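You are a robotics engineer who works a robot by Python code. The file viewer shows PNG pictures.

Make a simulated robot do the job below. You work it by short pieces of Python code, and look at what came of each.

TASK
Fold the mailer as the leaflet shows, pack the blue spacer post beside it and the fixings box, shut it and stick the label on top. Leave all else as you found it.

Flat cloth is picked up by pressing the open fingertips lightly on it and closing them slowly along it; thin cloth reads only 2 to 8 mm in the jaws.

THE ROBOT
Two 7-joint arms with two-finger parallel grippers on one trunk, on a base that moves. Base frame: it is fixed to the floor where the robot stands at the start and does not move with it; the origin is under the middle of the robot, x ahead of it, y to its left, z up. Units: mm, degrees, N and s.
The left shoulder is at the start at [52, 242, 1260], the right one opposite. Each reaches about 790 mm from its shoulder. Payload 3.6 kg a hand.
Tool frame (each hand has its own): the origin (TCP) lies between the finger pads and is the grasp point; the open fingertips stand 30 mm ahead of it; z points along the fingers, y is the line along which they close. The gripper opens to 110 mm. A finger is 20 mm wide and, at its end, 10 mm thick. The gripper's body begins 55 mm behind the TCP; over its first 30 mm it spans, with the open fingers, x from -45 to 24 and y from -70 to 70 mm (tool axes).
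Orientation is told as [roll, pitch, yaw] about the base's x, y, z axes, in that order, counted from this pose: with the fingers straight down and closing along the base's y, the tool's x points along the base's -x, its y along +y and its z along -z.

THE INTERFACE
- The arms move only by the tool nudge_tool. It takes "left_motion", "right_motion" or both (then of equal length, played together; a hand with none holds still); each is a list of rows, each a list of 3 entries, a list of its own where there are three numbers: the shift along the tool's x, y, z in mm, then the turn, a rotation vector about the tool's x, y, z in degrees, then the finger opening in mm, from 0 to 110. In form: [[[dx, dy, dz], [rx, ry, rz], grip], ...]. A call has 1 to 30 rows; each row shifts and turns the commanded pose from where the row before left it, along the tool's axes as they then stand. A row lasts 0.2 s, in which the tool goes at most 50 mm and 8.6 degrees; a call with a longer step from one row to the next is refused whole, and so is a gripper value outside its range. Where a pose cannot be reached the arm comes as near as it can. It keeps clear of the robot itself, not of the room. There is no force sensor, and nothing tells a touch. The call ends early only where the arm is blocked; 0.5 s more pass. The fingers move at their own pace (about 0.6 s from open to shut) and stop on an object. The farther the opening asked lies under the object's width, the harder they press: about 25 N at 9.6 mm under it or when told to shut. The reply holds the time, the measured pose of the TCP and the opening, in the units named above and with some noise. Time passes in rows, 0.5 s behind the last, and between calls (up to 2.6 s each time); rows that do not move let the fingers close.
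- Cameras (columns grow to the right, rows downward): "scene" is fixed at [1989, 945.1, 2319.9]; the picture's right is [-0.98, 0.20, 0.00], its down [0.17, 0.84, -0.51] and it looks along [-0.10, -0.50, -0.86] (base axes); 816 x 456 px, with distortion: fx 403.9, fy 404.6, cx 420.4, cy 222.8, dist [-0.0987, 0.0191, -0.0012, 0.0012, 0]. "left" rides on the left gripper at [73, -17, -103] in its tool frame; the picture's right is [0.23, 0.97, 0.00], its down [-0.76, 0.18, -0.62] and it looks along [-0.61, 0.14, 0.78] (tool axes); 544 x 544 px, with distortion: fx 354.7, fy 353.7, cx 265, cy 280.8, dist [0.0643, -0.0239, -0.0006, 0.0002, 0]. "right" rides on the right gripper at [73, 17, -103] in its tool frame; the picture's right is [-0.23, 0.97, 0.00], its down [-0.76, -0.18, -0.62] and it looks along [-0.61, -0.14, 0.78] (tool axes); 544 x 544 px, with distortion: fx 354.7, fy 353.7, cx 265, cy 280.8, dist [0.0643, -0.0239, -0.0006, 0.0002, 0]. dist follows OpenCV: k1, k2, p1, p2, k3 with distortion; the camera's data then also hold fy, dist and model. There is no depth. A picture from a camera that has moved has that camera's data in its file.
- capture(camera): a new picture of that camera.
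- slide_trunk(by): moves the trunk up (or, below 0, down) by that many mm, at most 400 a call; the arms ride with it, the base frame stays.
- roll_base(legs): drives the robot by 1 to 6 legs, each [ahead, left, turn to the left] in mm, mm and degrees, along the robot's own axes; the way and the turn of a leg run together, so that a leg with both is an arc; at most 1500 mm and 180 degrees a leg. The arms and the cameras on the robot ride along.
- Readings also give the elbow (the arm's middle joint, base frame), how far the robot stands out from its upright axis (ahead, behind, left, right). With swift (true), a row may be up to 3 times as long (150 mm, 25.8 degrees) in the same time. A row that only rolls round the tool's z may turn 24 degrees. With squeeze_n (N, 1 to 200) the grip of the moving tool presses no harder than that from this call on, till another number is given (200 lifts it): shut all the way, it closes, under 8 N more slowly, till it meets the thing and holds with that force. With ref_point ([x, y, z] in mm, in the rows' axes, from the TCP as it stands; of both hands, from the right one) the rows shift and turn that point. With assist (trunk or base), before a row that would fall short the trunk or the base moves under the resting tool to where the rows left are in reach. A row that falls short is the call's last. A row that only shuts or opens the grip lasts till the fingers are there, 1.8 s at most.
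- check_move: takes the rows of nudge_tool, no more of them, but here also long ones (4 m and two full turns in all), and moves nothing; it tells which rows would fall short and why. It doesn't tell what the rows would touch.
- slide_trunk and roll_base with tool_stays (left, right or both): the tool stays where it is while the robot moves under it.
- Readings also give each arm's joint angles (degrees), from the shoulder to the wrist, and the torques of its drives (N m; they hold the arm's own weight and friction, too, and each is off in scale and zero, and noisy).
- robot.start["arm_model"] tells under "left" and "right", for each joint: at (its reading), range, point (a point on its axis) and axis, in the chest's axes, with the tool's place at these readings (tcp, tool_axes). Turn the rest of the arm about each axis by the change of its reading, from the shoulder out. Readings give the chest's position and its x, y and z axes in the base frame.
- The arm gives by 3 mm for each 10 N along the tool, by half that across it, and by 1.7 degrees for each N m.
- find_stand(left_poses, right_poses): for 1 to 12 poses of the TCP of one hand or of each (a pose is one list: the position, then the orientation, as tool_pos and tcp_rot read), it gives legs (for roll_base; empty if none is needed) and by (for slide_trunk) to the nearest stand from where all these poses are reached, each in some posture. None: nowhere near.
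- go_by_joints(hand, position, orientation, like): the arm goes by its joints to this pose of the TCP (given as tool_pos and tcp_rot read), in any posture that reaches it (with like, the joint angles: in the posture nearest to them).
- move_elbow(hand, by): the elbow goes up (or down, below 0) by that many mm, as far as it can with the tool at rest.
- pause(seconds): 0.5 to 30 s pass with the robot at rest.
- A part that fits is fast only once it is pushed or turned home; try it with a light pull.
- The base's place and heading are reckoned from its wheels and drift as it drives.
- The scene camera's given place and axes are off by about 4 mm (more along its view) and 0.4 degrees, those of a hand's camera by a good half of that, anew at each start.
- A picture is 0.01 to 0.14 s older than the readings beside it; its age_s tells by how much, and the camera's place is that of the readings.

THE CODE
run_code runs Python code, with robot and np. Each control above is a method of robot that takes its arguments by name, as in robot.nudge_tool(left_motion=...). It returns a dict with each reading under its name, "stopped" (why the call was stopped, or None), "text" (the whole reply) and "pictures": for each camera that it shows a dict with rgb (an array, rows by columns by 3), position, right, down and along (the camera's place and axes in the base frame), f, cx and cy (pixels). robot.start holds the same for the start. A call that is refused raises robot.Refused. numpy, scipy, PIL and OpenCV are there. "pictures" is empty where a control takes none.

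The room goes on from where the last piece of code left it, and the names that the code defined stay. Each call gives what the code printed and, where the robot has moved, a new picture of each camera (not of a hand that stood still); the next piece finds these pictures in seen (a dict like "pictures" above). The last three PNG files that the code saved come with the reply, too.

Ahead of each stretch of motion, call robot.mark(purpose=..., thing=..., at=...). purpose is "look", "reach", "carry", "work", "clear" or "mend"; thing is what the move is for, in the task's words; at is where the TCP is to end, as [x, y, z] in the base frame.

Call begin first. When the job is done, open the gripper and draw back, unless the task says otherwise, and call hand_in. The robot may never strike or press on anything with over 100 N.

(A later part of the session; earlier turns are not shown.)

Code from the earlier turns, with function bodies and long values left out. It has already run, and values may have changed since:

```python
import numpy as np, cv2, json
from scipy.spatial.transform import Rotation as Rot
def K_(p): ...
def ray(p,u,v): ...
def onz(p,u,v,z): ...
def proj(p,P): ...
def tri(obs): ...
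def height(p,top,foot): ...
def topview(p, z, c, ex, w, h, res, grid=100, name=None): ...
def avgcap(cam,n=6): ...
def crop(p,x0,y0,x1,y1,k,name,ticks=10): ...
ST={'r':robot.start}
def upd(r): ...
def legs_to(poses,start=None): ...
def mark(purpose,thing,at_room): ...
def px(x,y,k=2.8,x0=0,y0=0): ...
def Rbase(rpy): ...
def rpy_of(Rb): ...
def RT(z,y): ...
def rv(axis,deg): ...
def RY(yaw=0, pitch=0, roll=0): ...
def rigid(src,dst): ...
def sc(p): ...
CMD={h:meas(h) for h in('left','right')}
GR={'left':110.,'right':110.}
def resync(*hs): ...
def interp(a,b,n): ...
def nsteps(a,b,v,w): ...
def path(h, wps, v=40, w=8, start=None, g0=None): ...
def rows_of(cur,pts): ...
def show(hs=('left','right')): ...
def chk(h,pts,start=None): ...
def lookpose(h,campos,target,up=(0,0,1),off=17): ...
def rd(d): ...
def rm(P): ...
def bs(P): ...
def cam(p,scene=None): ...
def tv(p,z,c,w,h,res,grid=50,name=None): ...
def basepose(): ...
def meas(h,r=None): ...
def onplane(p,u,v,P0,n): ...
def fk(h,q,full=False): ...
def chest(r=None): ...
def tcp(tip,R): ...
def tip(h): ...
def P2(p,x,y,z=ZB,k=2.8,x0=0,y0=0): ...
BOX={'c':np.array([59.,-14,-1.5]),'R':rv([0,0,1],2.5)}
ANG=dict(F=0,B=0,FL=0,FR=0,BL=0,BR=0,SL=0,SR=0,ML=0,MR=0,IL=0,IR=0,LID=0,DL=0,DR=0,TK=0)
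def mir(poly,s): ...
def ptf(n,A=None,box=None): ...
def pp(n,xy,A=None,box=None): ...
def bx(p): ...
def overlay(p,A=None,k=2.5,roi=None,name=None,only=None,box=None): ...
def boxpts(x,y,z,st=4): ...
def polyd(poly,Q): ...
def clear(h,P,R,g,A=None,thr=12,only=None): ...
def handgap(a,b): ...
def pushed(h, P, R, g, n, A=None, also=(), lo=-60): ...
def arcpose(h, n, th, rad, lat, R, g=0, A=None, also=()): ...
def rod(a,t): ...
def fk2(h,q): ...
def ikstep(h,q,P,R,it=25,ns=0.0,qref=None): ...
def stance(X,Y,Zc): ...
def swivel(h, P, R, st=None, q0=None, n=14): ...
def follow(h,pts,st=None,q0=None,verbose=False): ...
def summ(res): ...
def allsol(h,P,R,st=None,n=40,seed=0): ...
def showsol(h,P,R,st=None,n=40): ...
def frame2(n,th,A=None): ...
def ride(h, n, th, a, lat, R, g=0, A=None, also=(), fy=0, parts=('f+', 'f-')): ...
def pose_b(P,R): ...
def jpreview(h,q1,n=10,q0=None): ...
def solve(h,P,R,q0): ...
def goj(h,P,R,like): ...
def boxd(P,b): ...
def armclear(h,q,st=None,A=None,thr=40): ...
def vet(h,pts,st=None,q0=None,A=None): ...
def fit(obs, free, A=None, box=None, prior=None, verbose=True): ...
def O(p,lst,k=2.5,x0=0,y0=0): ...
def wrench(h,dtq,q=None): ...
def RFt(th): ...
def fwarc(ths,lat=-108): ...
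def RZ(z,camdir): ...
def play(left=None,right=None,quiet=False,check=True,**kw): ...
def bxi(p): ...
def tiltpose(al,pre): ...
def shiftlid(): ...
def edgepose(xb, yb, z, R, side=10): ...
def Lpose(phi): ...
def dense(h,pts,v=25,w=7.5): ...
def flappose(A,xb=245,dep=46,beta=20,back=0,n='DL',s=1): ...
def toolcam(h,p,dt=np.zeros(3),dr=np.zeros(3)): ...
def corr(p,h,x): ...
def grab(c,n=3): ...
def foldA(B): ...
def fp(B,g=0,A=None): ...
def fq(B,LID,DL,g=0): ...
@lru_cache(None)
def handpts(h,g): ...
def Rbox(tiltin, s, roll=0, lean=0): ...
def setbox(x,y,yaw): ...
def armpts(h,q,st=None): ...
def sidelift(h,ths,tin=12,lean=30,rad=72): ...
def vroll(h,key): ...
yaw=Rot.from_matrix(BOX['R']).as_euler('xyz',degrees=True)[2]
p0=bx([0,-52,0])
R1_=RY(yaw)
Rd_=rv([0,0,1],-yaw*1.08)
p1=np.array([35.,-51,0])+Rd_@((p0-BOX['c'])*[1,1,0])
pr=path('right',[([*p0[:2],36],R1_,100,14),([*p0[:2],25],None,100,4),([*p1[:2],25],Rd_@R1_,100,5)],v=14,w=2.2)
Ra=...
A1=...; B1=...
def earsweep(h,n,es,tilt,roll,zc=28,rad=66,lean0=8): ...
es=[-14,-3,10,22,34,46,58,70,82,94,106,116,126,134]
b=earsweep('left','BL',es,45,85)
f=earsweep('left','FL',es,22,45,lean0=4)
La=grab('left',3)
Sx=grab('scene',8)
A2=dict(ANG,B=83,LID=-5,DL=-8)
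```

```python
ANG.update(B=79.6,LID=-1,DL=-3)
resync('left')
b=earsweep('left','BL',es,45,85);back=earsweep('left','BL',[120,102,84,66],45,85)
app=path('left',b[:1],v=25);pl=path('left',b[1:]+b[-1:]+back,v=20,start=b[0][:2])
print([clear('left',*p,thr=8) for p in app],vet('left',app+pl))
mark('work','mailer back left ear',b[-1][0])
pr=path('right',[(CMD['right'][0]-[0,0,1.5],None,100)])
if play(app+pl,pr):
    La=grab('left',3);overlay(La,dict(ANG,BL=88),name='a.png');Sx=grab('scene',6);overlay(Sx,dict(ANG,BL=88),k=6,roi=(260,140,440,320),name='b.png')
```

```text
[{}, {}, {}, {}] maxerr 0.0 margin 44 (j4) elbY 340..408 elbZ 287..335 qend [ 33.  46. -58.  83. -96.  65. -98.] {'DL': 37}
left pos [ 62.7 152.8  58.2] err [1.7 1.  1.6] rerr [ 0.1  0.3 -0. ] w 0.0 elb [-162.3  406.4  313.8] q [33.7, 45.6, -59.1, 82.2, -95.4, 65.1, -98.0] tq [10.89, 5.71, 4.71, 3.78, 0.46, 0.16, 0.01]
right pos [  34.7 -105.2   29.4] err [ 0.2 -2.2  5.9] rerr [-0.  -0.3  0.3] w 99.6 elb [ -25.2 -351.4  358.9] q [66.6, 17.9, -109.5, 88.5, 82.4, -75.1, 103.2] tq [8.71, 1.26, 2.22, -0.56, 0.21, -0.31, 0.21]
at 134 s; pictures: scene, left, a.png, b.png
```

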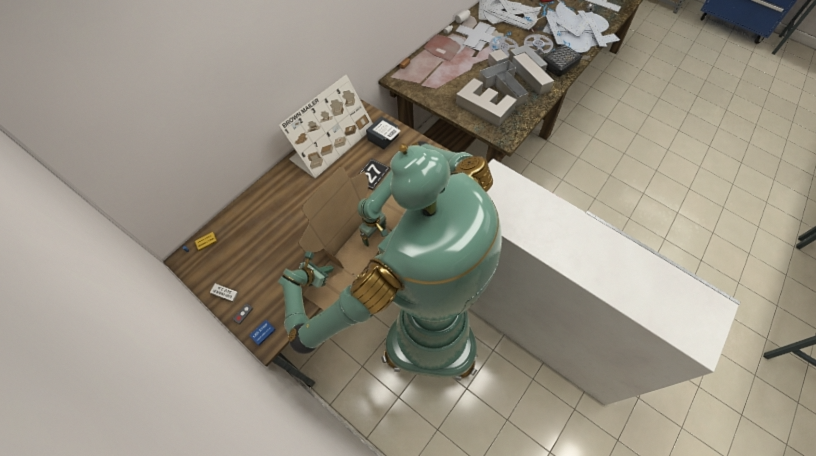

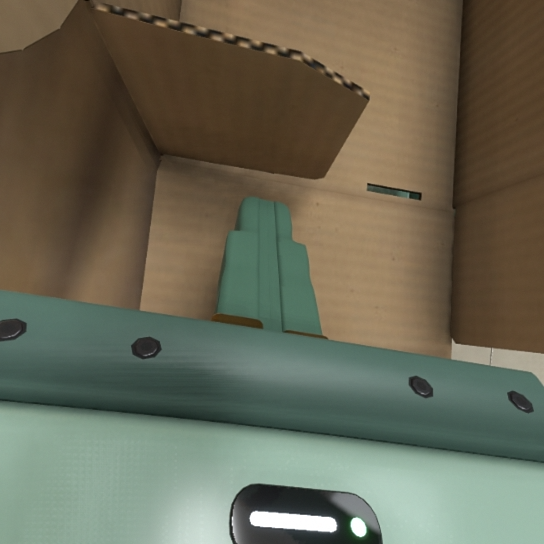

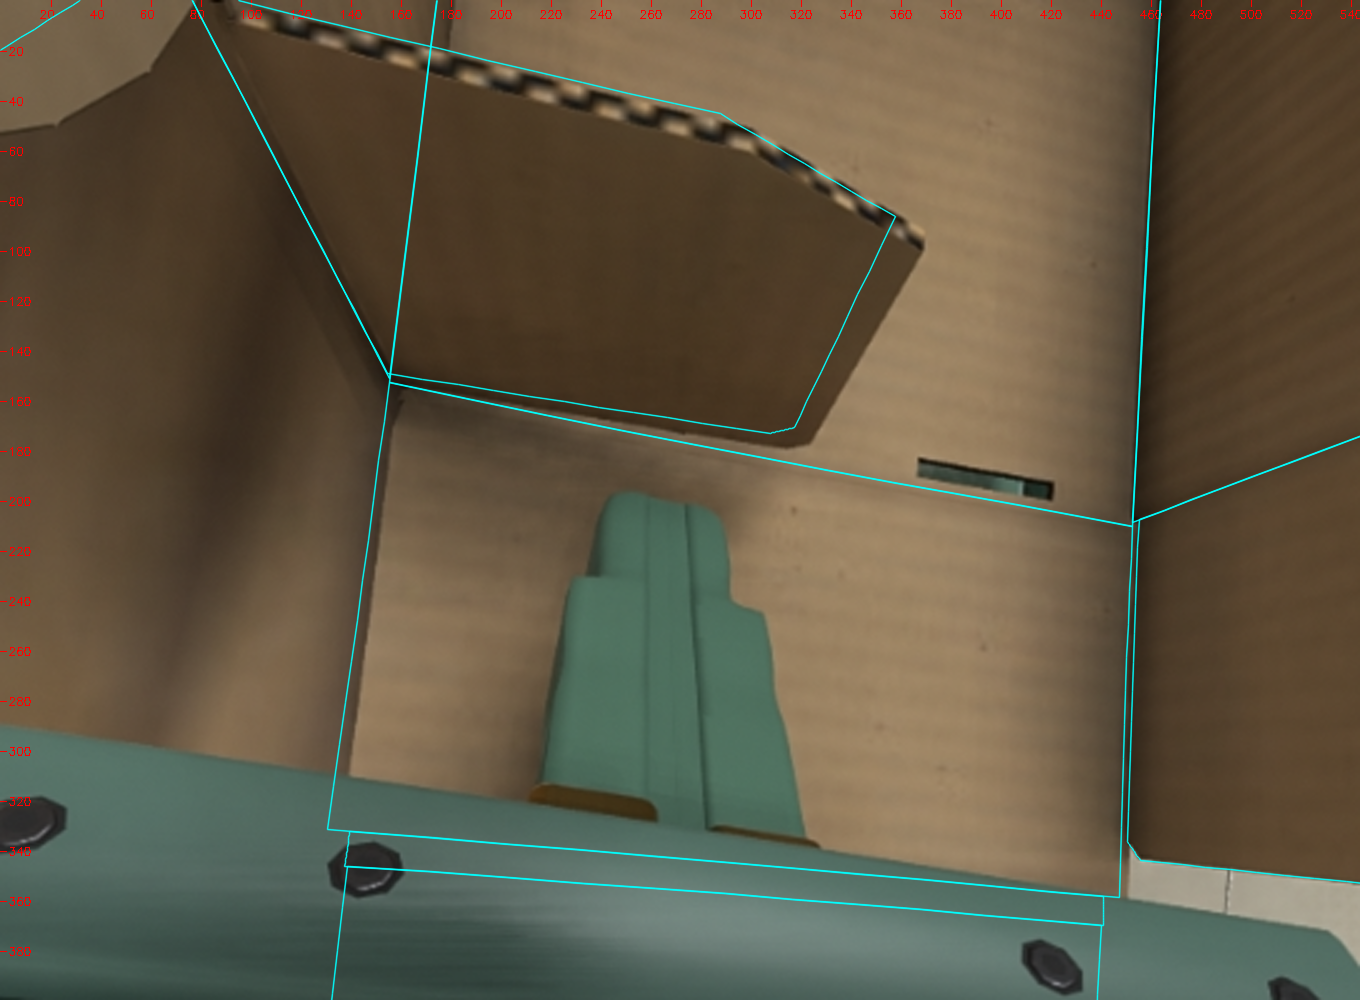

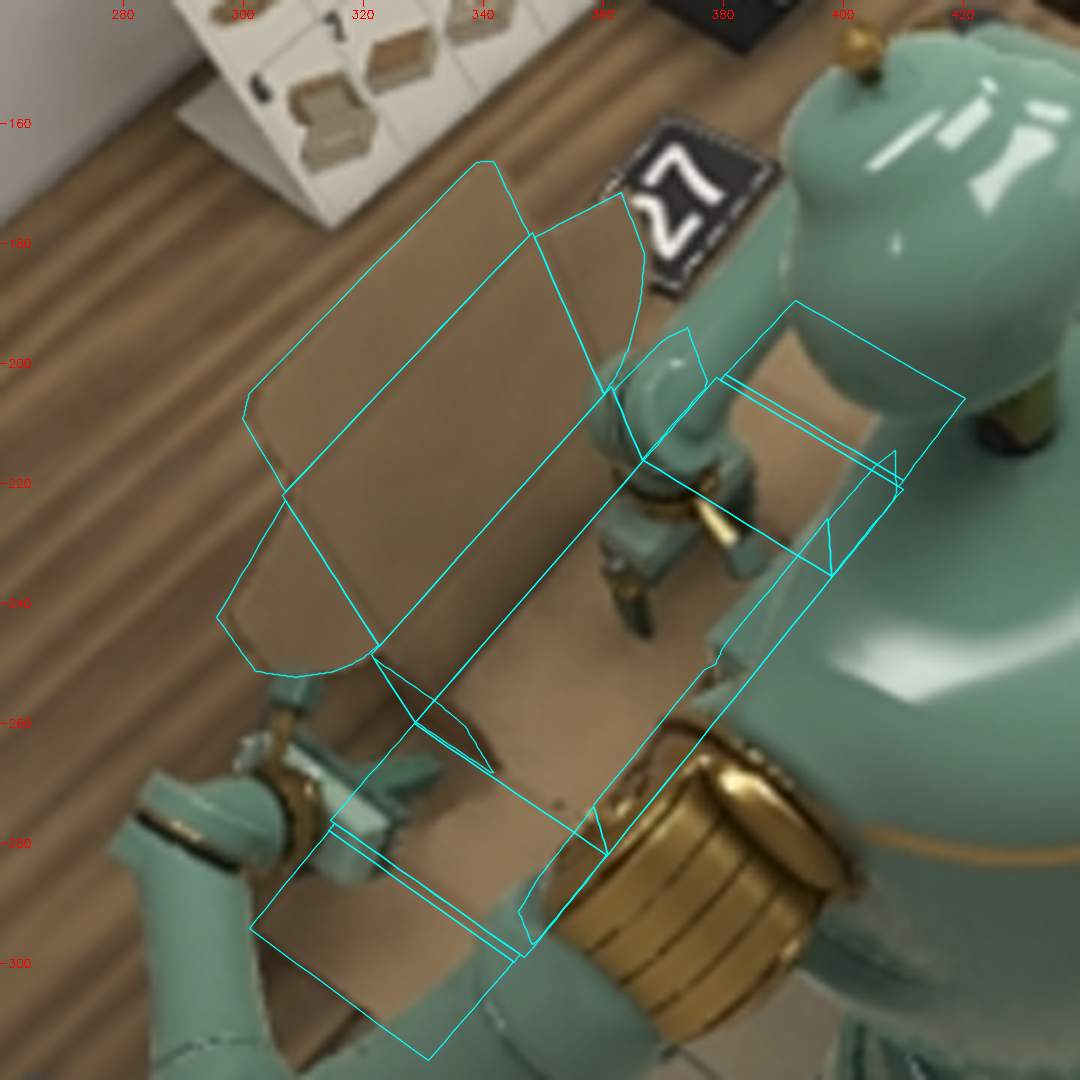

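```python
A1,B1=fit(O(La,[('floor',(-63,125.7,1),(1053,491)),('floor',(-28,125.7,1),(918,466)),('BL',(155.5,211,0),(923,242)),('BL',(93,211,0),(812,442)),('BL',(167.3,187,0),(745,138)),('FL',(-93,211,1),(1140,860))]),['x','y','yaw','B','BL'],dict(ANG,BL=88))
ANG.update(B=81,BL=87);BOX.update(B1)
resync('left')
es2=[-14,-3,10,22,34,46,58,70,82,94,106,117,128,137]
def fplan(tilt,roll,lean):
    f=earsweep('left','FL',es2,tilt,roll,lean0=lean,zc=30);R=f[0][1]
    via=[(tcp(bx([-20,178,100]),Rbox((45+tilt)/2,1,(85+roll)/2)),Rbox((45+tilt)/2,1,(85+roll)/2),0),(tcp(bx([-80,186,108]),R),R,0),(tcp(bx([-118,188,98]),R),R,0)]
    app=path('left',via+f[:1],v=28);bk_=earsweep('left','FL',[122,104,86,68],tilt,roll,lean0=lean,zc=30)
    return app,path('left',f[1:]+f[-1:]+bk_,v=20,start=f[0][:2])
for o in[(22,45,4),(14,45,0),(14,20,0),(25,45,-3),(18,70,-3)]:
    app,sw=fplan(*o);print(o,vet('left',app+sw),chk('left',app)[:60],min([min(clear('left',*p,thr=30,only=['FL','F','BL']).values(),default=30) for p in app]))
```

```text
{'x': 30.7, 'y': -38.4, 'yaw': 3.5, 'B': 80.7, 'BL': 87.1} res [0.9 1.1 4.  4.7 0.5 1.8]
(22, 45, 4) maxerr 0.0 margin 6 (j4) elbY 385..480 elbZ 312..382 qend [  42.   54.  -83.  113. -141.   57.  -86.] {'wall': -2} every row is in reach 14.9
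(14, 45, 0) maxerr 0.0 margin 4 (j5) elbY 366..465 elbZ 325..375 qend [  55.   50.  -96.  112. -142.   65.  -80.] {'wall': 13} every row is in reach 14.4
(14, 20, 0) maxerr 0.0 margin 6 (j5) elbY 366..465 elbZ 320..380 qend [  56.   49.  -97.  112. -142.   64. -104.] {'wall': 13} every row is in reach 14.7
(25, 45, -3) maxerr 0.0 margin 11 (j4) elbY 389..481 elbZ 306..384 qend [  39.   53.  -77.  108. -129.   60.  -97.] {'wall': -3} every row is in reach 15.7
(18, 70, -3) maxerr 0.0 margin 9 (j4) elbY 377..470 elbZ 316..373 qend [  47.   51.  -86.  110. -136.   65.  -64.] {'wall': 8} every row is in reach 16.2
at 134 s; pictures: scene
```

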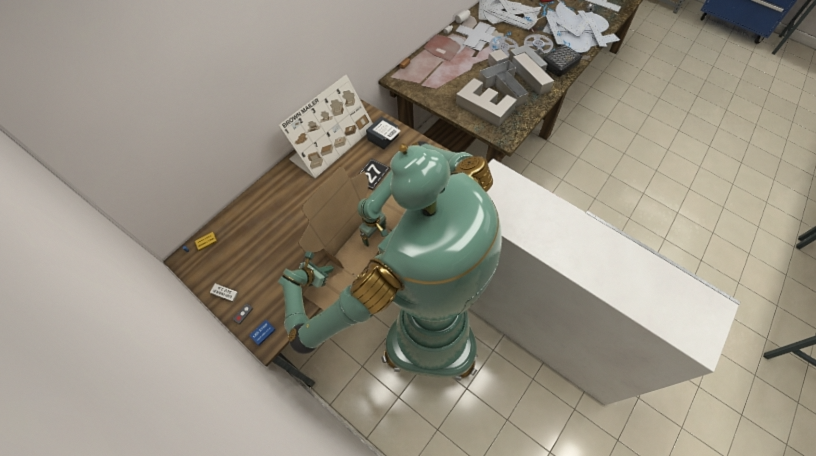

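```python
def fplan(tilt,roll,lean):
    f=earsweep('left','FL',es2,tilt,roll,lean0=lean,zc=30);R=f[0][1];Rm_=Rbox(tilt+12,1,roll+12)
    via=[(tcp(bx([-10,165,80]),Rm_),Rm_,0),(tcp(bx([-62,170,103]),R),R,0),(tcp(bx([-108,178,101]),R),R,0),(tcp(bx([-119,186,72]),R),R,0)]
    app=path('left',via+f[:1],v=28);bk_=earsweep('left','FL',[122,104,86,68],tilt,roll,lean0=lean,zc=30)
    return app,path('left',f[1:]+f[-1:]+bk_,v=20,start=f[0][:2])
for o in[(6,45,-2),(6,45,-6),(0,45,-6),(10,45,-6)]:
    app,sw=fplan(*o);print(o,vet('left',app+sw),chk('left',app)[:60],min([min(clear('left',*p,thr=30,only=['FL','F','BL']).values(),default=30) for p in app]),min(handgap(p,(*meas('right'),100)) for p in sw[8:]))
```

```text
(6, 45, -2) maxerr 0.0 margin 3 (j5) elbY 336..438 elbZ 320..389 qend [  68.   43. -110.  111. -141.   68.  -72.] {'DL': 56, 'wall': 40} every row is in reach 10.8 39
(6, 45, -6) maxerr 0.0 margin 9 (j5) elbY 337..436 elbZ 320..384 qend [  66.   43. -107.  108. -136.   71.  -78.] {'DL': 56, 'wall': 42} every row is in reach 10.5 39
(0, 45, -6) maxerr 0.0 margin 8 (j5) elbY 310..425 elbZ 321..400 qend [  72.   38. -115.  108. -136.   73.  -73.] {'DL': 54, 'wall': 53} every row is in reach 10.5 26
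(10, 45, -6) maxerr 0.0 margin 11 (j5) elbY 353..446 elbZ 321..373 qend [  61.   46. -100.  108. -135.   69.  -82.] {'DL': 58, 'wall': 32} every row is in reach 10.5 49
at 134 s; pictures: scene
```

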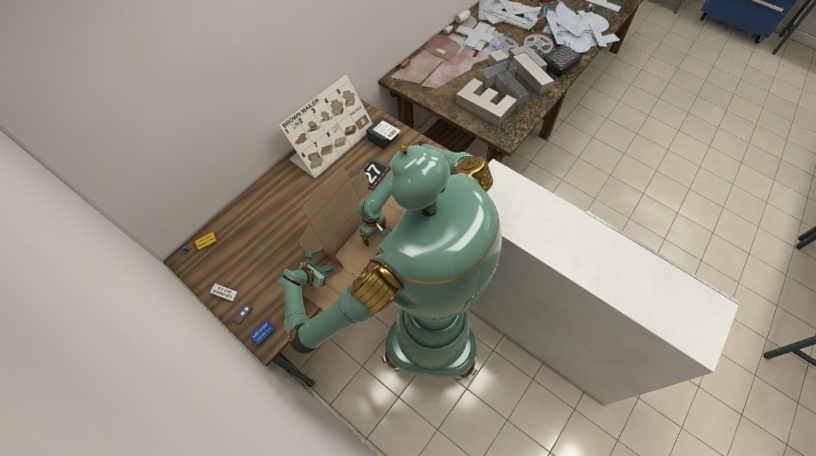

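```python
app,sw=fplan(8,45,-3)
mark('reach','mailer front left ear',app[-1][0])
if play(app):
    print(armclear('left',ST['r']['left_joint angles'],thr=80))
    mark('work','mailer front left ear',sw[-6][0])
    if play(sw):
        show(['right']);La=grab('left',3);overlay(La,dict(ANG,FL=89),name='a.png');Sx=grab('scene',6);overlay(Sx,dict(ANG,FL=89),k=6,roi=(260,140,440,320),name='b.png')
```

```text
left pos [-105.7  145.1   56.2] err [-1.3 -1.5 -0.6] rerr [0.1 0.2 0.1] w 0.0 elb [-171.7  434.9  342.3] q [40.3, 53.5, -89.7, 125.0, -160.5, 80.5, -76.9] tq [6.53, 4.66, 3.41, 4.79, 0.04, -0.01, 0.0]
{'wall': 42}
left pos [-11.6 132.1  60.5] err [-0.4 -1.7  1.6] rerr [ 0.2 -0.2 -0. ] w 0.0 elb [-123.9  405.4  339.8] q [48.6, 45.8, -85.9, 110.6, -148.4, 81.2, -87.1] tq [10.12, 2.62, 4.71, 3.4, 0.13, 0.07, -0.07]
right pos [  35.8 -105.7   30.2] err [ 1.3 -2.7  6.7] rerr [-0.  -0.2 -0.1] w 99.7 elb [ -27.6 -353.3  359.3] q [66.5, 18.0, -109.5, 88.4, 82.3, -75.1, 103.5] tq [8.46, -0.6, 1.21, 0.65, 0.41, -0.12, 0.04]
at 142 s; pictures: scene, left, a.png, b.png
```

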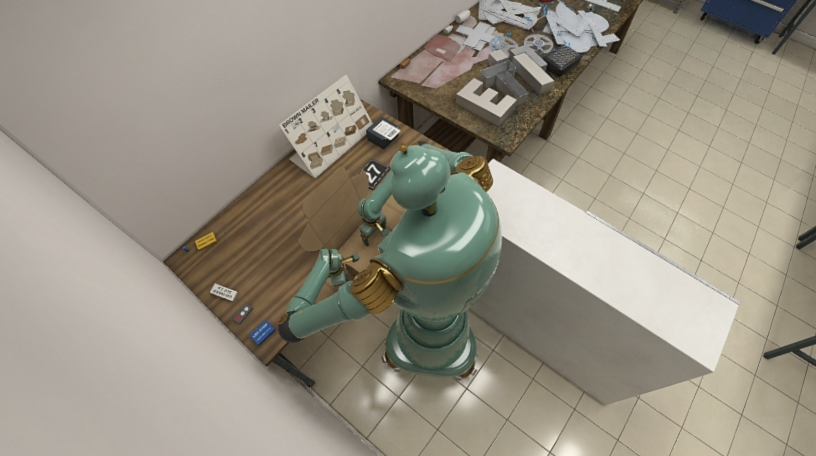

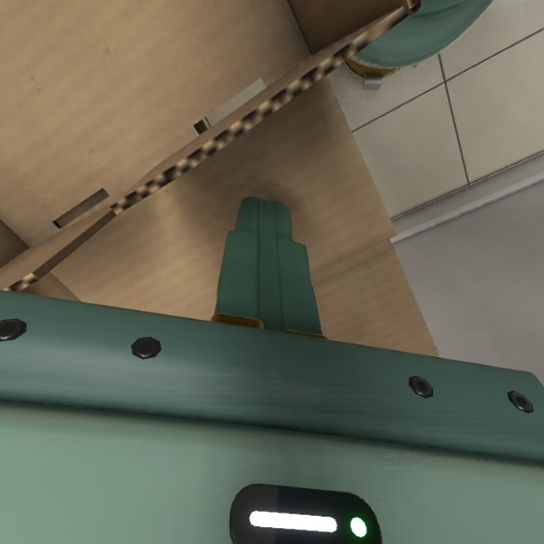

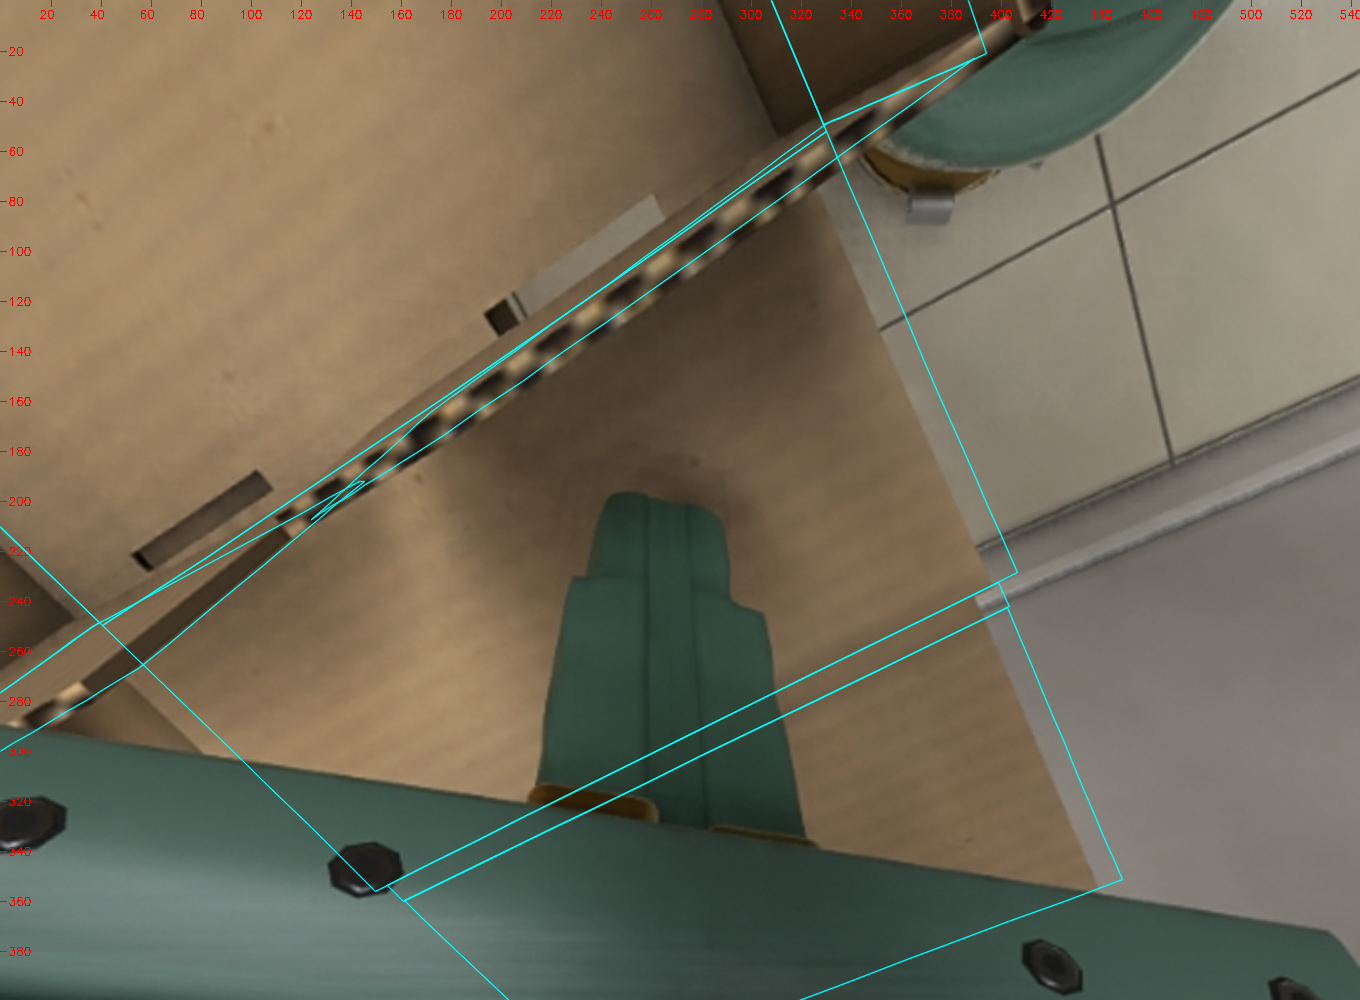

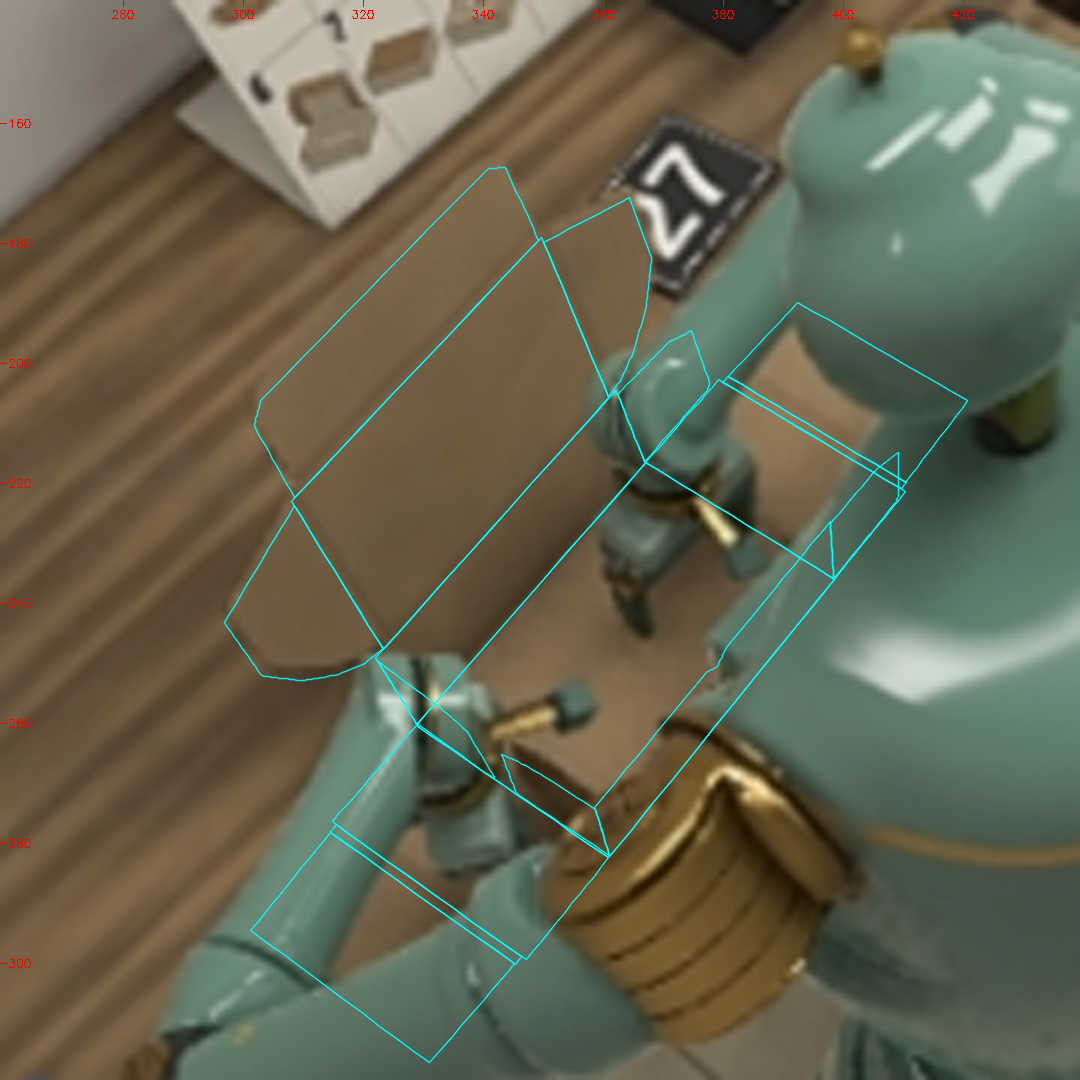

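```python
np.set_printoptions(precision=1,suppress=True)
```

```text
at 142 s; pictures: none, as the robot has not moved
```

```python
ANG['FL']=89
pl=grab('left',3);pr=grab('right',3);ps=grab('scene',4)
overlay(pl,name='l.png',k=2.5);overlay(pr,name='r.png',k=2.5);overlay(ps,roi=(260,140,440,320),k=6,name='s.png')
```

```text
at 142 s; pictures: l.png, r.png, s.png
```

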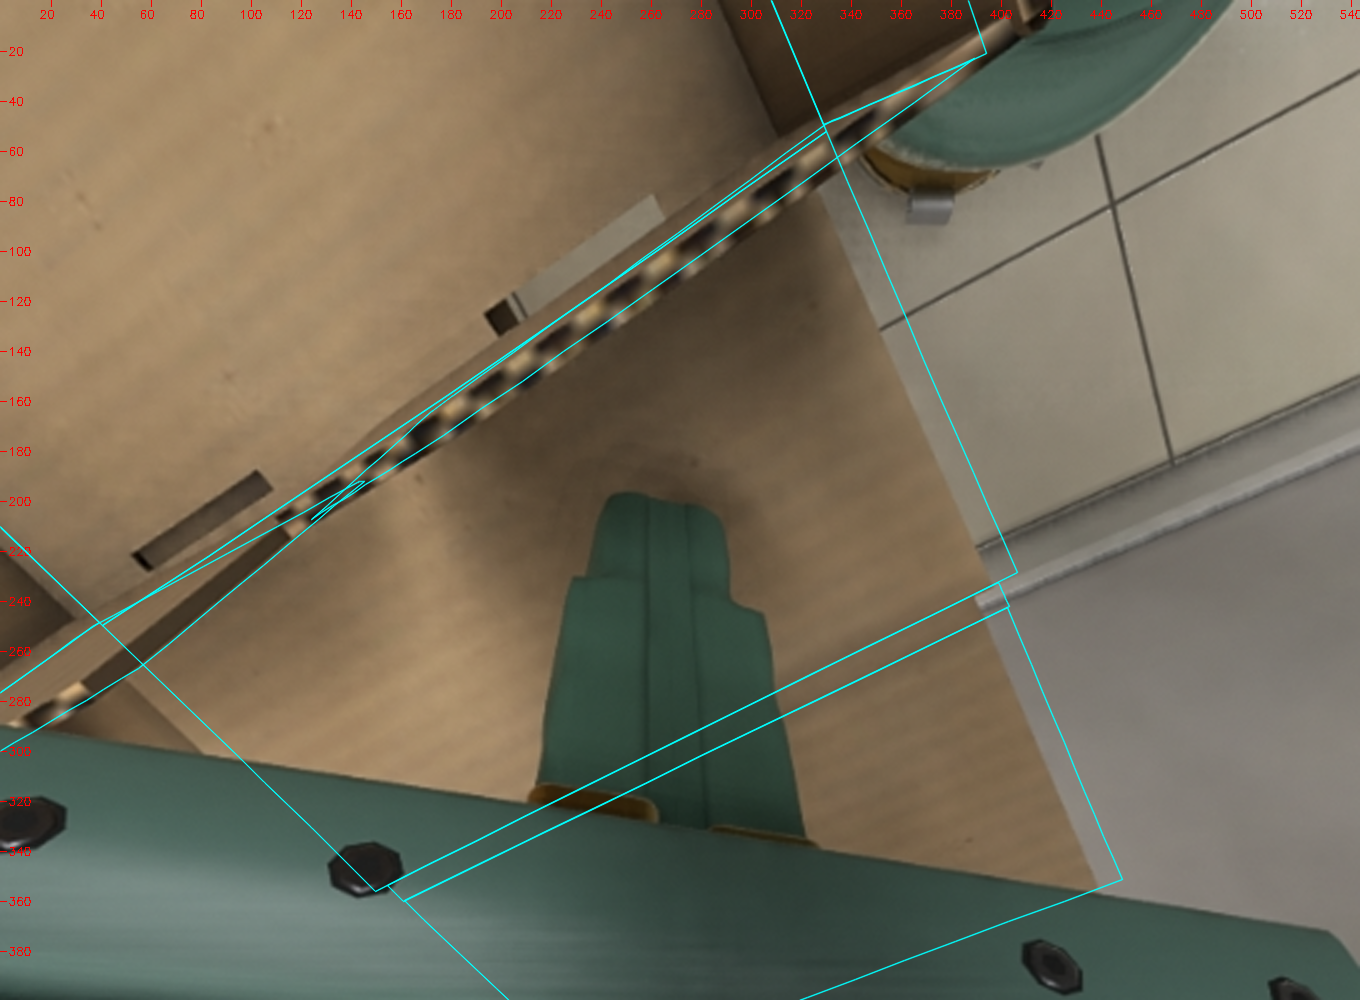

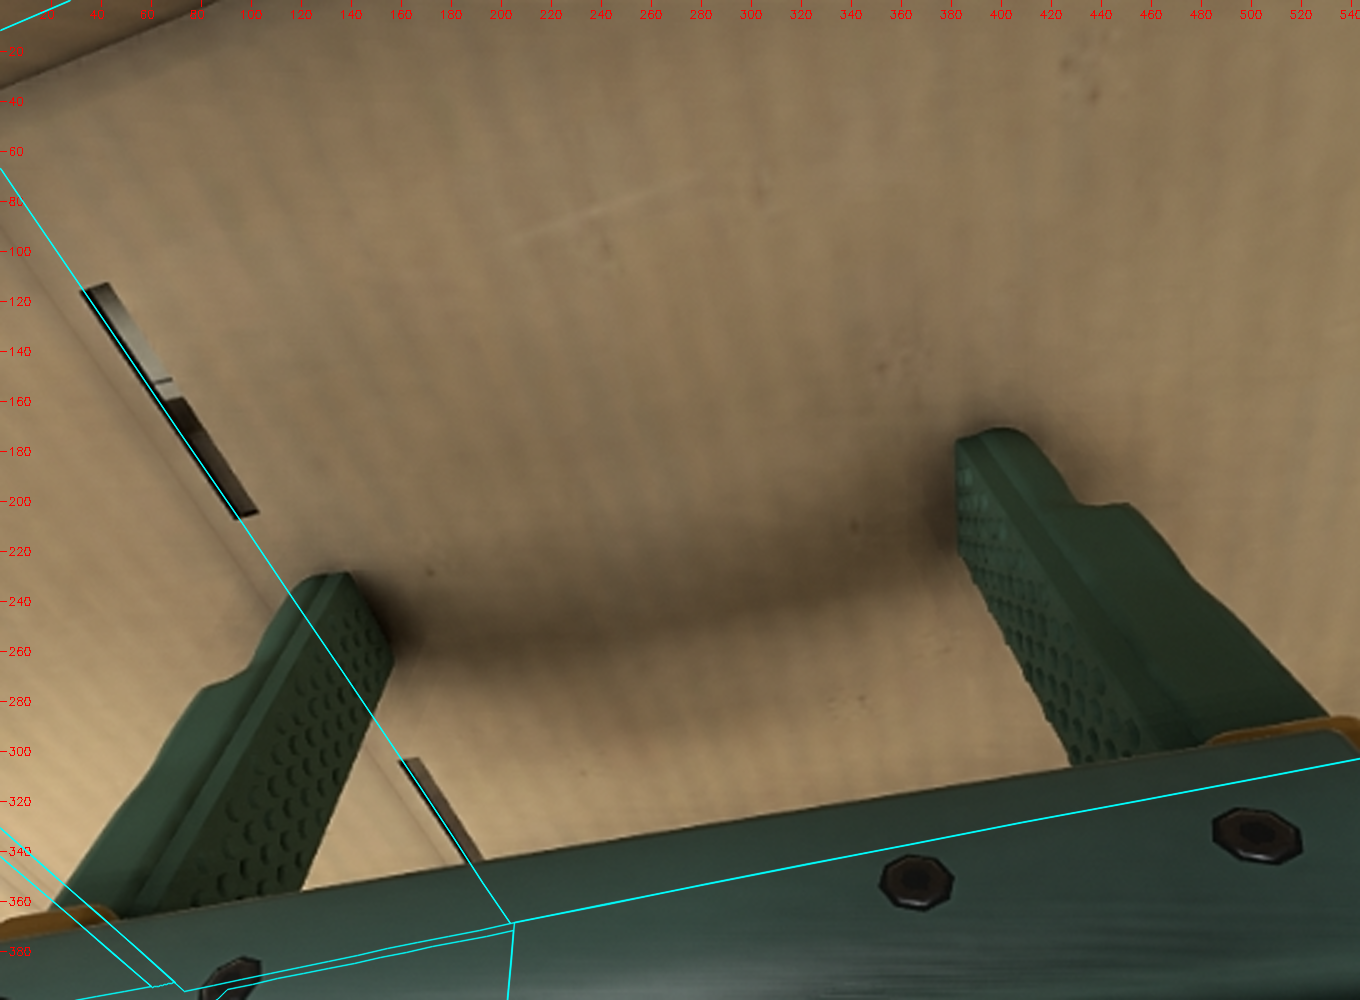

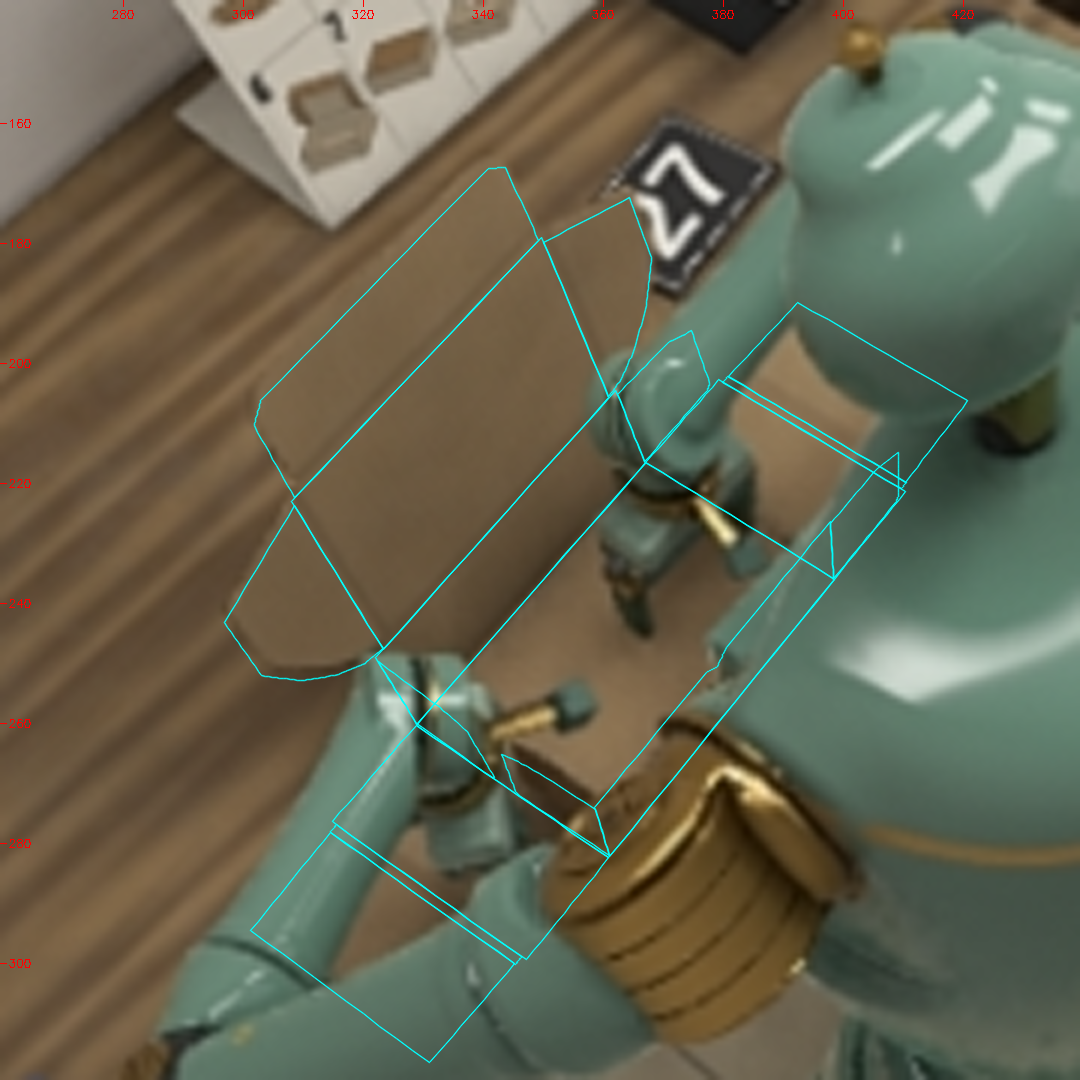

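```python
for p,L in((pl,[(485,315),(654,195),(665,217),(503,336),(132,553),(257,470),(272,490),(149,571),(820,195),(1098,888),(778,135)]),(pr,[(81,291),(108,283),(258,513),(237,518),(398,761),(416,757),(0,88),(215,0)])):
    for uv in L:
        P=P2(p,*uv,-0.5,2.5);print(uv,P,bxi(P))
```

```text
(485, 315) [ 0.2 83.7 -0.5] [-23.  123.7   1.5]
(654, 195) [-35.3  81.6  -0.5] [-58.6 123.8   1.5]
(665, 217) [-35.5  85.3  -0.5] [-58.5 127.5   1.5]
(503, 336) [-0.7 88.  -0.5] [-23.7 128.1   1.5]
(132, 553) [90.4 88.2 -0.5] [ 67.3 122.7   1.5]
(257, 470) [55.8 86.4 -0.5] [ 32.7 123.1   1.5]
(272, 490) [55.9 90.8 -0.5] [ 33.  127.5   1.5]
(149, 571) [90.2 92.7 -0.5] [ 67.4 127.2   1.5]
(820, 195) [-59.7  94.7  -0.5] [-82.1 138.4   1.5]
(1098, 888) [-61.9 266.4  -0.5] [-73.9 309.8   1.5]
(778, 135) [-56.9  83.9  -0.5] [-80.  127.4   1.5]
(81, 291) [ -21.9 -172.2   -0.5] [ -60.6 -130.3    1.5]
(108, 283) [ -22.  -168.    -0.5] [ -60.5 -126.2    1.5]
(258, 513) [  13.3 -166.2   -0.5] [ -25.1 -126.5    1.5]
(237, 518) [  13.4 -169.9   -0.5] [ -25.3 -130.2    1.5]
(398, 761) [  69.  -167.1   -0.5] [  30.4 -130.8    1.5]
(416, 757) [  68.8 -163.2   -0.5] [  30.5 -126.9    1.5]
(0, 88) [ -43.9 -167.    -0.5] [ -82.2 -123.8    1.5]
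(215, 0) [ -45.6 -137.4   -0.5] [-82.2 -94.2   1.5]
at 142 s; pictures: none, as the robot has not moved
```

```python
setbox(34.3,-39.7,3.0);ANG['F']=86
print(es,es2)
Lp=(bx([0,45,0])*[1,1,0]+[0,0,24],RY(3),100)
print('L clear',clear('left',*Lp))
def rep(h,n,S,E,other,A0=None):
    w={};hg=999
    for (P,R,g),e in zip(S,E):
        A=dict(A0 or ANG);A[n]=e
        for k,v in clear(h,P,R,g,A).items():
            if k in('f+:'+n,'f-:'+n): continue
            w[k]=min(v,w.get(k,99))
        hg=min(hg,handgap(other,(P,R,g)) if h=='right' else handgap((P,R,g),other))
    return w,hg
for tilt,roll in((35,25),(35,0),(45,85),(30,25)):
    S=earsweep('right','BR',es,tilt,roll)
    print('BR',tilt,roll,rep('right','BR',S,es,Lp),vet('right',path('right',[(S[0][0]+[0,-30,90],S[0][1],0)])+dense('right',S)[-12:]))
    print(np.array([bxi(s[0]+30*s[1][:,2]) for s in S]))
for tilt,roll in((8,0),(8,25),(8,45),(15,25)):
    S=earsweep('right','FR',es2,tilt,roll)
    print('FR',tilt,roll,rep('right','FR',S,es2,Lp,dict(ANG,BR=88)),vet('right',path('right',[(S[0][0]+[0,-30,90],S[0][1],0)])+S))
print(np.array([bxi(s[0]+30*s[1][:,2]) for s in S]))
```

```text
[-14, -3, 10, 22, 34, 46, 58, 70, 82, 94, 106, 116, 126, 134] [-14, -3, 10, 22, 34, 46, 58, 70, 82, 94, 106, 117, 128, 137]
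L clear {'f+:floor': 0.1, 'f+:table': -3.5, 'f-:floor': 0.1, 'f-:table': -3.5}
BR 35 25 ({'body:DR': 10.3}, 66) maxerr 0.0 margin 24 (j5) elbY -474..-378 elbZ 351..395 qend [ 58.  38. -93.  86. 106. -46.  68.] {'LID': 29, 'DR': -8, 'TK': 43}
[[ 126.8 -189.1   22.1]
 [ 110.7 -195.1   24.6]
 [  93.  -197.3   27.4]
 [  77.8 -195.6   29.8]
 [  64.1 -191.    32. ]
 [  52.9 -184.7   33.7]
 [  42.8 -175.9   35.3]
 [  34.5 -164.8   36.7]
 [  28.5 -151.6   37.6]
 [  25.6 -136.8   38.1]
 [  26.  -121.3   38. ]
 [  28.4 -110.2   37.6]
 [  31.9 -100.7   37.1]
 [  35.8  -93.3   36.5]]
BR 35 0 ({'body:DR': 10.2}, 67) maxerr 0.0 margin 25 (j5) elbY -474..-380 elbZ 351..395 qend [ 57.  38. -92.  86. 106. -47.  44.] {'LID': 34, 'DR': -1, 'TK': 50}
[[ 122.1 -190.3   22.8]
 [ 107.1 -195.3   25.2]
 [  92.1 -197.1   27.5]
 [  79.3 -196.2   29.6]
 [  66.4 -192.5   31.6]
 [  54.  -185.9   33.6]
 [  43.1 -176.3   35.3]
 [  34.2 -164.    36.7]
 [  28.3 -149.6   37.6]
 [  25.7 -135.2   38.1]
 [  25.6 -122.8   38.1]
 [  27.4 -112.2   37.8]
 [  31.1 -101.7   37.2]
 [  35.5  -93.6   36.5]]
BR 45 85 ({'cam:DR': 9.6, 'body:DR': 9.6}, 68) maxerr 0.0 margin 13 (j5) elbY -474..-364 elbZ 327..384 qend [ 49.  39. -82.  81. 120. -49. 110.] {'LID': 16, 'DR': -17, 'TK': 29}
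[[ 127.9 -188.8   21.9]
 [ 112.6 -195.    24.3]
 [  95.4 -197.7   27. ]
 [  79.4 -196.3   29.6]
 [  66.1 -192.4   31.7]
 [  53.6 -185.4   33.6]
 [  42.5 -175.4   35.4]
 [  33.8 -162.7   36.8]
 [  28.1 -148.    37.7]
 [  25.7 -134.6   38.1]
 [  25.8 -122.    38. ]
 [  27.9 -111.3   37.7]
 [  31.8 -100.8   37.1]
 [  36.3  -92.7   36.4]]
BR 30 25 ({'cam:DR': 6.7, 'body:DR': 2.3}, 65) maxerr 0.0 margin 29 (j5) elbY -471..-376 elbZ 359..403 qend [ 61.  37. -96.  88. 100. -48.  78.] {'LID': 25, 'DR': -8, 'TK': 39}
[[ 127.  -189.    22. ]
 [ 110.7 -195.1   24.6]
 [  93.  -197.3   27.4]
 [  77.7 -195.6   29.8]
 [  64.4 -191.2   31.9]
 [  53.2 -185.    33.7]
 [  43.1 -176.3   35.3]
 [  34.7 -165.3   36.6]
 [  28.6 -152.2   37.6]
 [  25.5 -137.5   38.1]
 [  25.8 -121.9   38. ]
 [  28.3 -110.4   37.6]
 [  31.7 -100.8   37.1]
 [  35.7  -93.4   36.5]]
FR 8 0 ({}, 37) maxerr 0.0 margin 5 (j4) elbY -557..-386 elbZ 370..447 qend [  72.   29. -114.  104.   79.  -65.  100.] {}
FR 8 25 ({}, 33) maxerr 0.0 margin 5 (j4) elbY -558..-387 elbZ 369..442 qend [  70.   30. -111.  104.   78.  -67.  125.] {}
FR 8 45 ({}, 28) maxerr 0.0 margin 4 (j4) elbY -559..-388 elbZ 368..438 qend [  67.   31. -108.  104.   78.  -70.  144.] {}
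FR 15 25 ({}, 44) maxerr 0.0 margin 6 (j4) elbY -570..-391 elbZ 369..448 qend [  69.   34. -111.  104.   77.  -57.  117.] {}
[[-118.  -190.8   25.9]
 [-107.1 -195.1   26.7]
 [ -92.8 -197.7   27.7]
 [ -78.7 -197.    28.6]
 [ -64.6 -193.1   29.6]
 [ -51.2 -185.8   30.6]
 [ -39.5 -175.3   31.4]
 [ -31.  -163.4   32. ]
 [ -25.6 -152.1   32.4]
 [ -22.3 -139.5   32.6]
 [ -21.6 -125.9   32.6]
 [ -23.7 -113.    32.5]
 [ -28.5 -100.4   32.2]
 [ -34.5  -90.7   31.7]]
at 142 s; pictures: none, as the robot has not moved
```

```python
es=[-14,-3,10,22,34,46,58,70,82,94,106,116,126,135]
for tilt,roll,lean0 in((35,25,8),(40,25,8),(40,10,0),(45,25,8),(35,25,0)):
    S=earsweep('right','BR',es,tilt,roll,lean0=lean0)
    pre=path('right',[(CMD['right'][0]+[0,0,110],None,0),(S[0][0]+[-20,-70,60],S[0][1],0),S[0]])
    res=follow('right',pre+S)[len(pre):]
    print(tilt,roll,lean0,[min(armclear('right',r_[4],None,None,200).get(k,200) for k in('DR','LID')) for r_ in res],rep('right','BR',S,es,Lp),summ(res))
print(follow('right',[CMD['right']])[0], armclear('right',ST['r']['right_joint angles'],thr=200))
```

```text
35 25 8 [44, 45, 46, 46, 45, 44, 42, 41, 40, 39, 38, 37, 36, 32] ({'body:DR': 10.3}, 65) maxerr 0.0 margin 26 (j5) elbY -474..-376 elbZ 344..358 qend [ 56.  38. -91.  86. 105. -48.  69.]
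40 25 8 [55, 56, 58, 57, 56, 54, 51, 49, 47, 43, 40, 37, 35, 30] ({}, 66) maxerr 0.0 margin 23 (j5) elbY -475..-361 elbZ 331..343 qend [ 50.  38. -83.  83. 111. -50.  60.]
40 10 0 [51, 55, 59, 62, 63, 63, 62, 60, 56, 51, 46, 41, 36, 31] ({}, 66) maxerr 0.0 margin 27 (j5) elbY -487..-410 elbZ 337..352 qend [ 54.  39. -89.  83. 113. -46.  44.]
45 25 8 [37, 121, 200, 200, 200, 200, 200, 200, 200, 200, 200, 200, 200, 200] ({}, 66) maxerr 1282.9 margin 0 (j4) elbY -294..-133 elbZ 345..785 qend [ 170.  -23.  -49.    2.  140. -130. -172.]
35 25 0 [39, 44, 48, 51, 53, 54, 55, 54, 52, 48, 44, 40, 37, 32] ({'body:DR': 10.2}, 65) maxerr 0.0 margin 31 (j5) elbY -486..-413 elbZ 347..367 qend [ 59.  38. -95.  86. 107. -45.  68.]
(np.float64(1.3454265968981495e-13), np.float64(37.5664185972888), 3, array([ -29.6, -346.6,  356. ]), array([  65.6,   17. , -109.4,   86.4,   82.3,  -74.4,  102.4])) {'cab': 184, 'table': 122, 'LID': 71, 'TK': 93, 'DL': 176, 'DR': 84, 'IR': 186}
at 142 s; pictures: none, as the robot has not moved
```

```python
SB=earsweep('right','BR',es,35,25)
Rr=SB[0][1];Rm=Rbox(22,-1,15,3)
pr_=path('right',[(CMD['right'][0]+[0,0,22],None,60),(tcp(bx([15,-150,42]),Rbox(12,-1,8,0)),Rbox(12,-1,8,0),0),(tcp(bx([55,-232,36]),Rbox(30,-1,20,5)),Rbox(30,-1,20,5),0),(tcp(bx([112,-232,28]),Rr),Rr,0),(tcp(bx([134,-205,23]),Rr),Rr,0),(SB[0][0],Rr,0)],v=35)
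Lc=bx([0,45,0])*[1,1,0];RL=RY(3)
Rmid=interp(CMD['left'],(Lc,RL),3)
pl_=path('left',[(CMD['left'][0]+[3,5,72],Rmid[0][1],0),(Lc+[-12,52,137],Rmid[1][1],30),(Lc+[0,5,125],RL,90),(Lc+[0,0,70],RL,100),(Lc+[0,0,36],RL,100),(Lc+[0,0,24],RL,100,7)],v=35)
print(len(pl_),len(pr_))
def both(pl_,pr_,A=None):
    n=max(len(pl_),len(pr_));a=pl_+[pl_[-1]]*(n-len(pl_));b=pr_+[pr_[-1]]*(n-len(pr_))
    for x,y in zip(a,b): print(bxi(x[0]).round(),bxi(y[0]).round(),handgap(x,y),clear('left',*x,A),clear('right',*y,A))
both(pl_,pr_)
print(vet('left',pl_),vet('right',pr_))
```

```text
13 13
[-35. 177.  85.] [ -3. -63.  47.] 125 {} {}
[-34. 179. 109.] [  3. -94.  55.] 169 {} {}
[-33. 180. 133.] [   9. -125.   63.] 208 {} {}
[-25. 153. 135.] [  15. -156.   71.] 215 {} {}
[-17. 125. 137.] [  28. -186.   68.] 224 {} {}
[ -9.  98. 139.] [  40. -217.   65.] 235 {} {}
[ -5.  74. 133.] [  53. -247.   62.] 239 {} {}
[  0.  50. 127.] [  74. -248.   59.] 223 {} {}
[ 0. 47. 99.] [  95. -248.   56.] 222 {} {'f+:BR': 10.1}
[-0. 45. 72.] [ 115. -249.   52.] 225 {} {}
[-0. 45. 38.] [ 126. -236.   50.] 217 {'f+:floor': 7.0, 'f+:table': 8.5, 'f-:floor': 7.0, 'f-:table': 8.5} {}
[-0. 45. 32.] [ 137. -222.   47.] 212 {'f+:floor': 1.0, 'f+:table': 2.5, 'f-:floor': 1.0, 'f-:table': 2.5} {}
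[-0. 45. 26.] [ 130. -206.   46.] 194 {'f+:floor': 0.1, 'f+:table': -3.5, 'f-:floor': 0.1, 'f-:table': -3.5} {}
maxerr 0.0 margin 17 (j5) elbY 254..418 elbZ 348..395 qend [  64.   15. -107.   85. -141.   77. -117.] {'wall': 60} maxerr 0.0 margin 21 (j5) elbY -505..-353 elbZ 346..391 qend [ 60.  23. -84.  35. 140. -79.  42.] {'DR': 44}
at 142 s; pictures: none, as the robot has not moved
```

```python
mark('reach','back-right corner ear of the mailer',pr_[-1][0])
ok=play(pl_,pr_)
pl=grab('left',2);pr=grab('right',2);ps=grab('scene',3)
overlay(pl,name='l.png',k=2);overlay(pr,name='r.png',k=2);overlay(ps,roi=(260,140,440,320),k=6,name='s.png')
```

```text
left pos [32.1  2.  30.4] err [ 0.1 -3.2  6.4] rerr [-0.1 -0.2 -0.1] w 99.3 elb [-39.7 259.3 328.5] q [59.2, 16.0, -99.4, 86.5, -148.7, 84.4, -122.3] tq [8.11, 0.05, 1.0, 1.18, -0.01, -0.02, -0.04]
right pos [ 176.5 -241.5   44.1] err [ 1.4 -2.6 -0.3] rerr [-0.3 -0.4  0.1] w 0.0 elb [ -43.8 -381.3  348.3] q [61.0, 23.9, -86.4, 36.3, 140.8, -77.7, 41.9] tq [16.6, 2.02, 4.24, 0.85, 0.41, 0.11, 0.03]
at 145 s; pictures: scene, right, left, l.png, r.png, s.png
```

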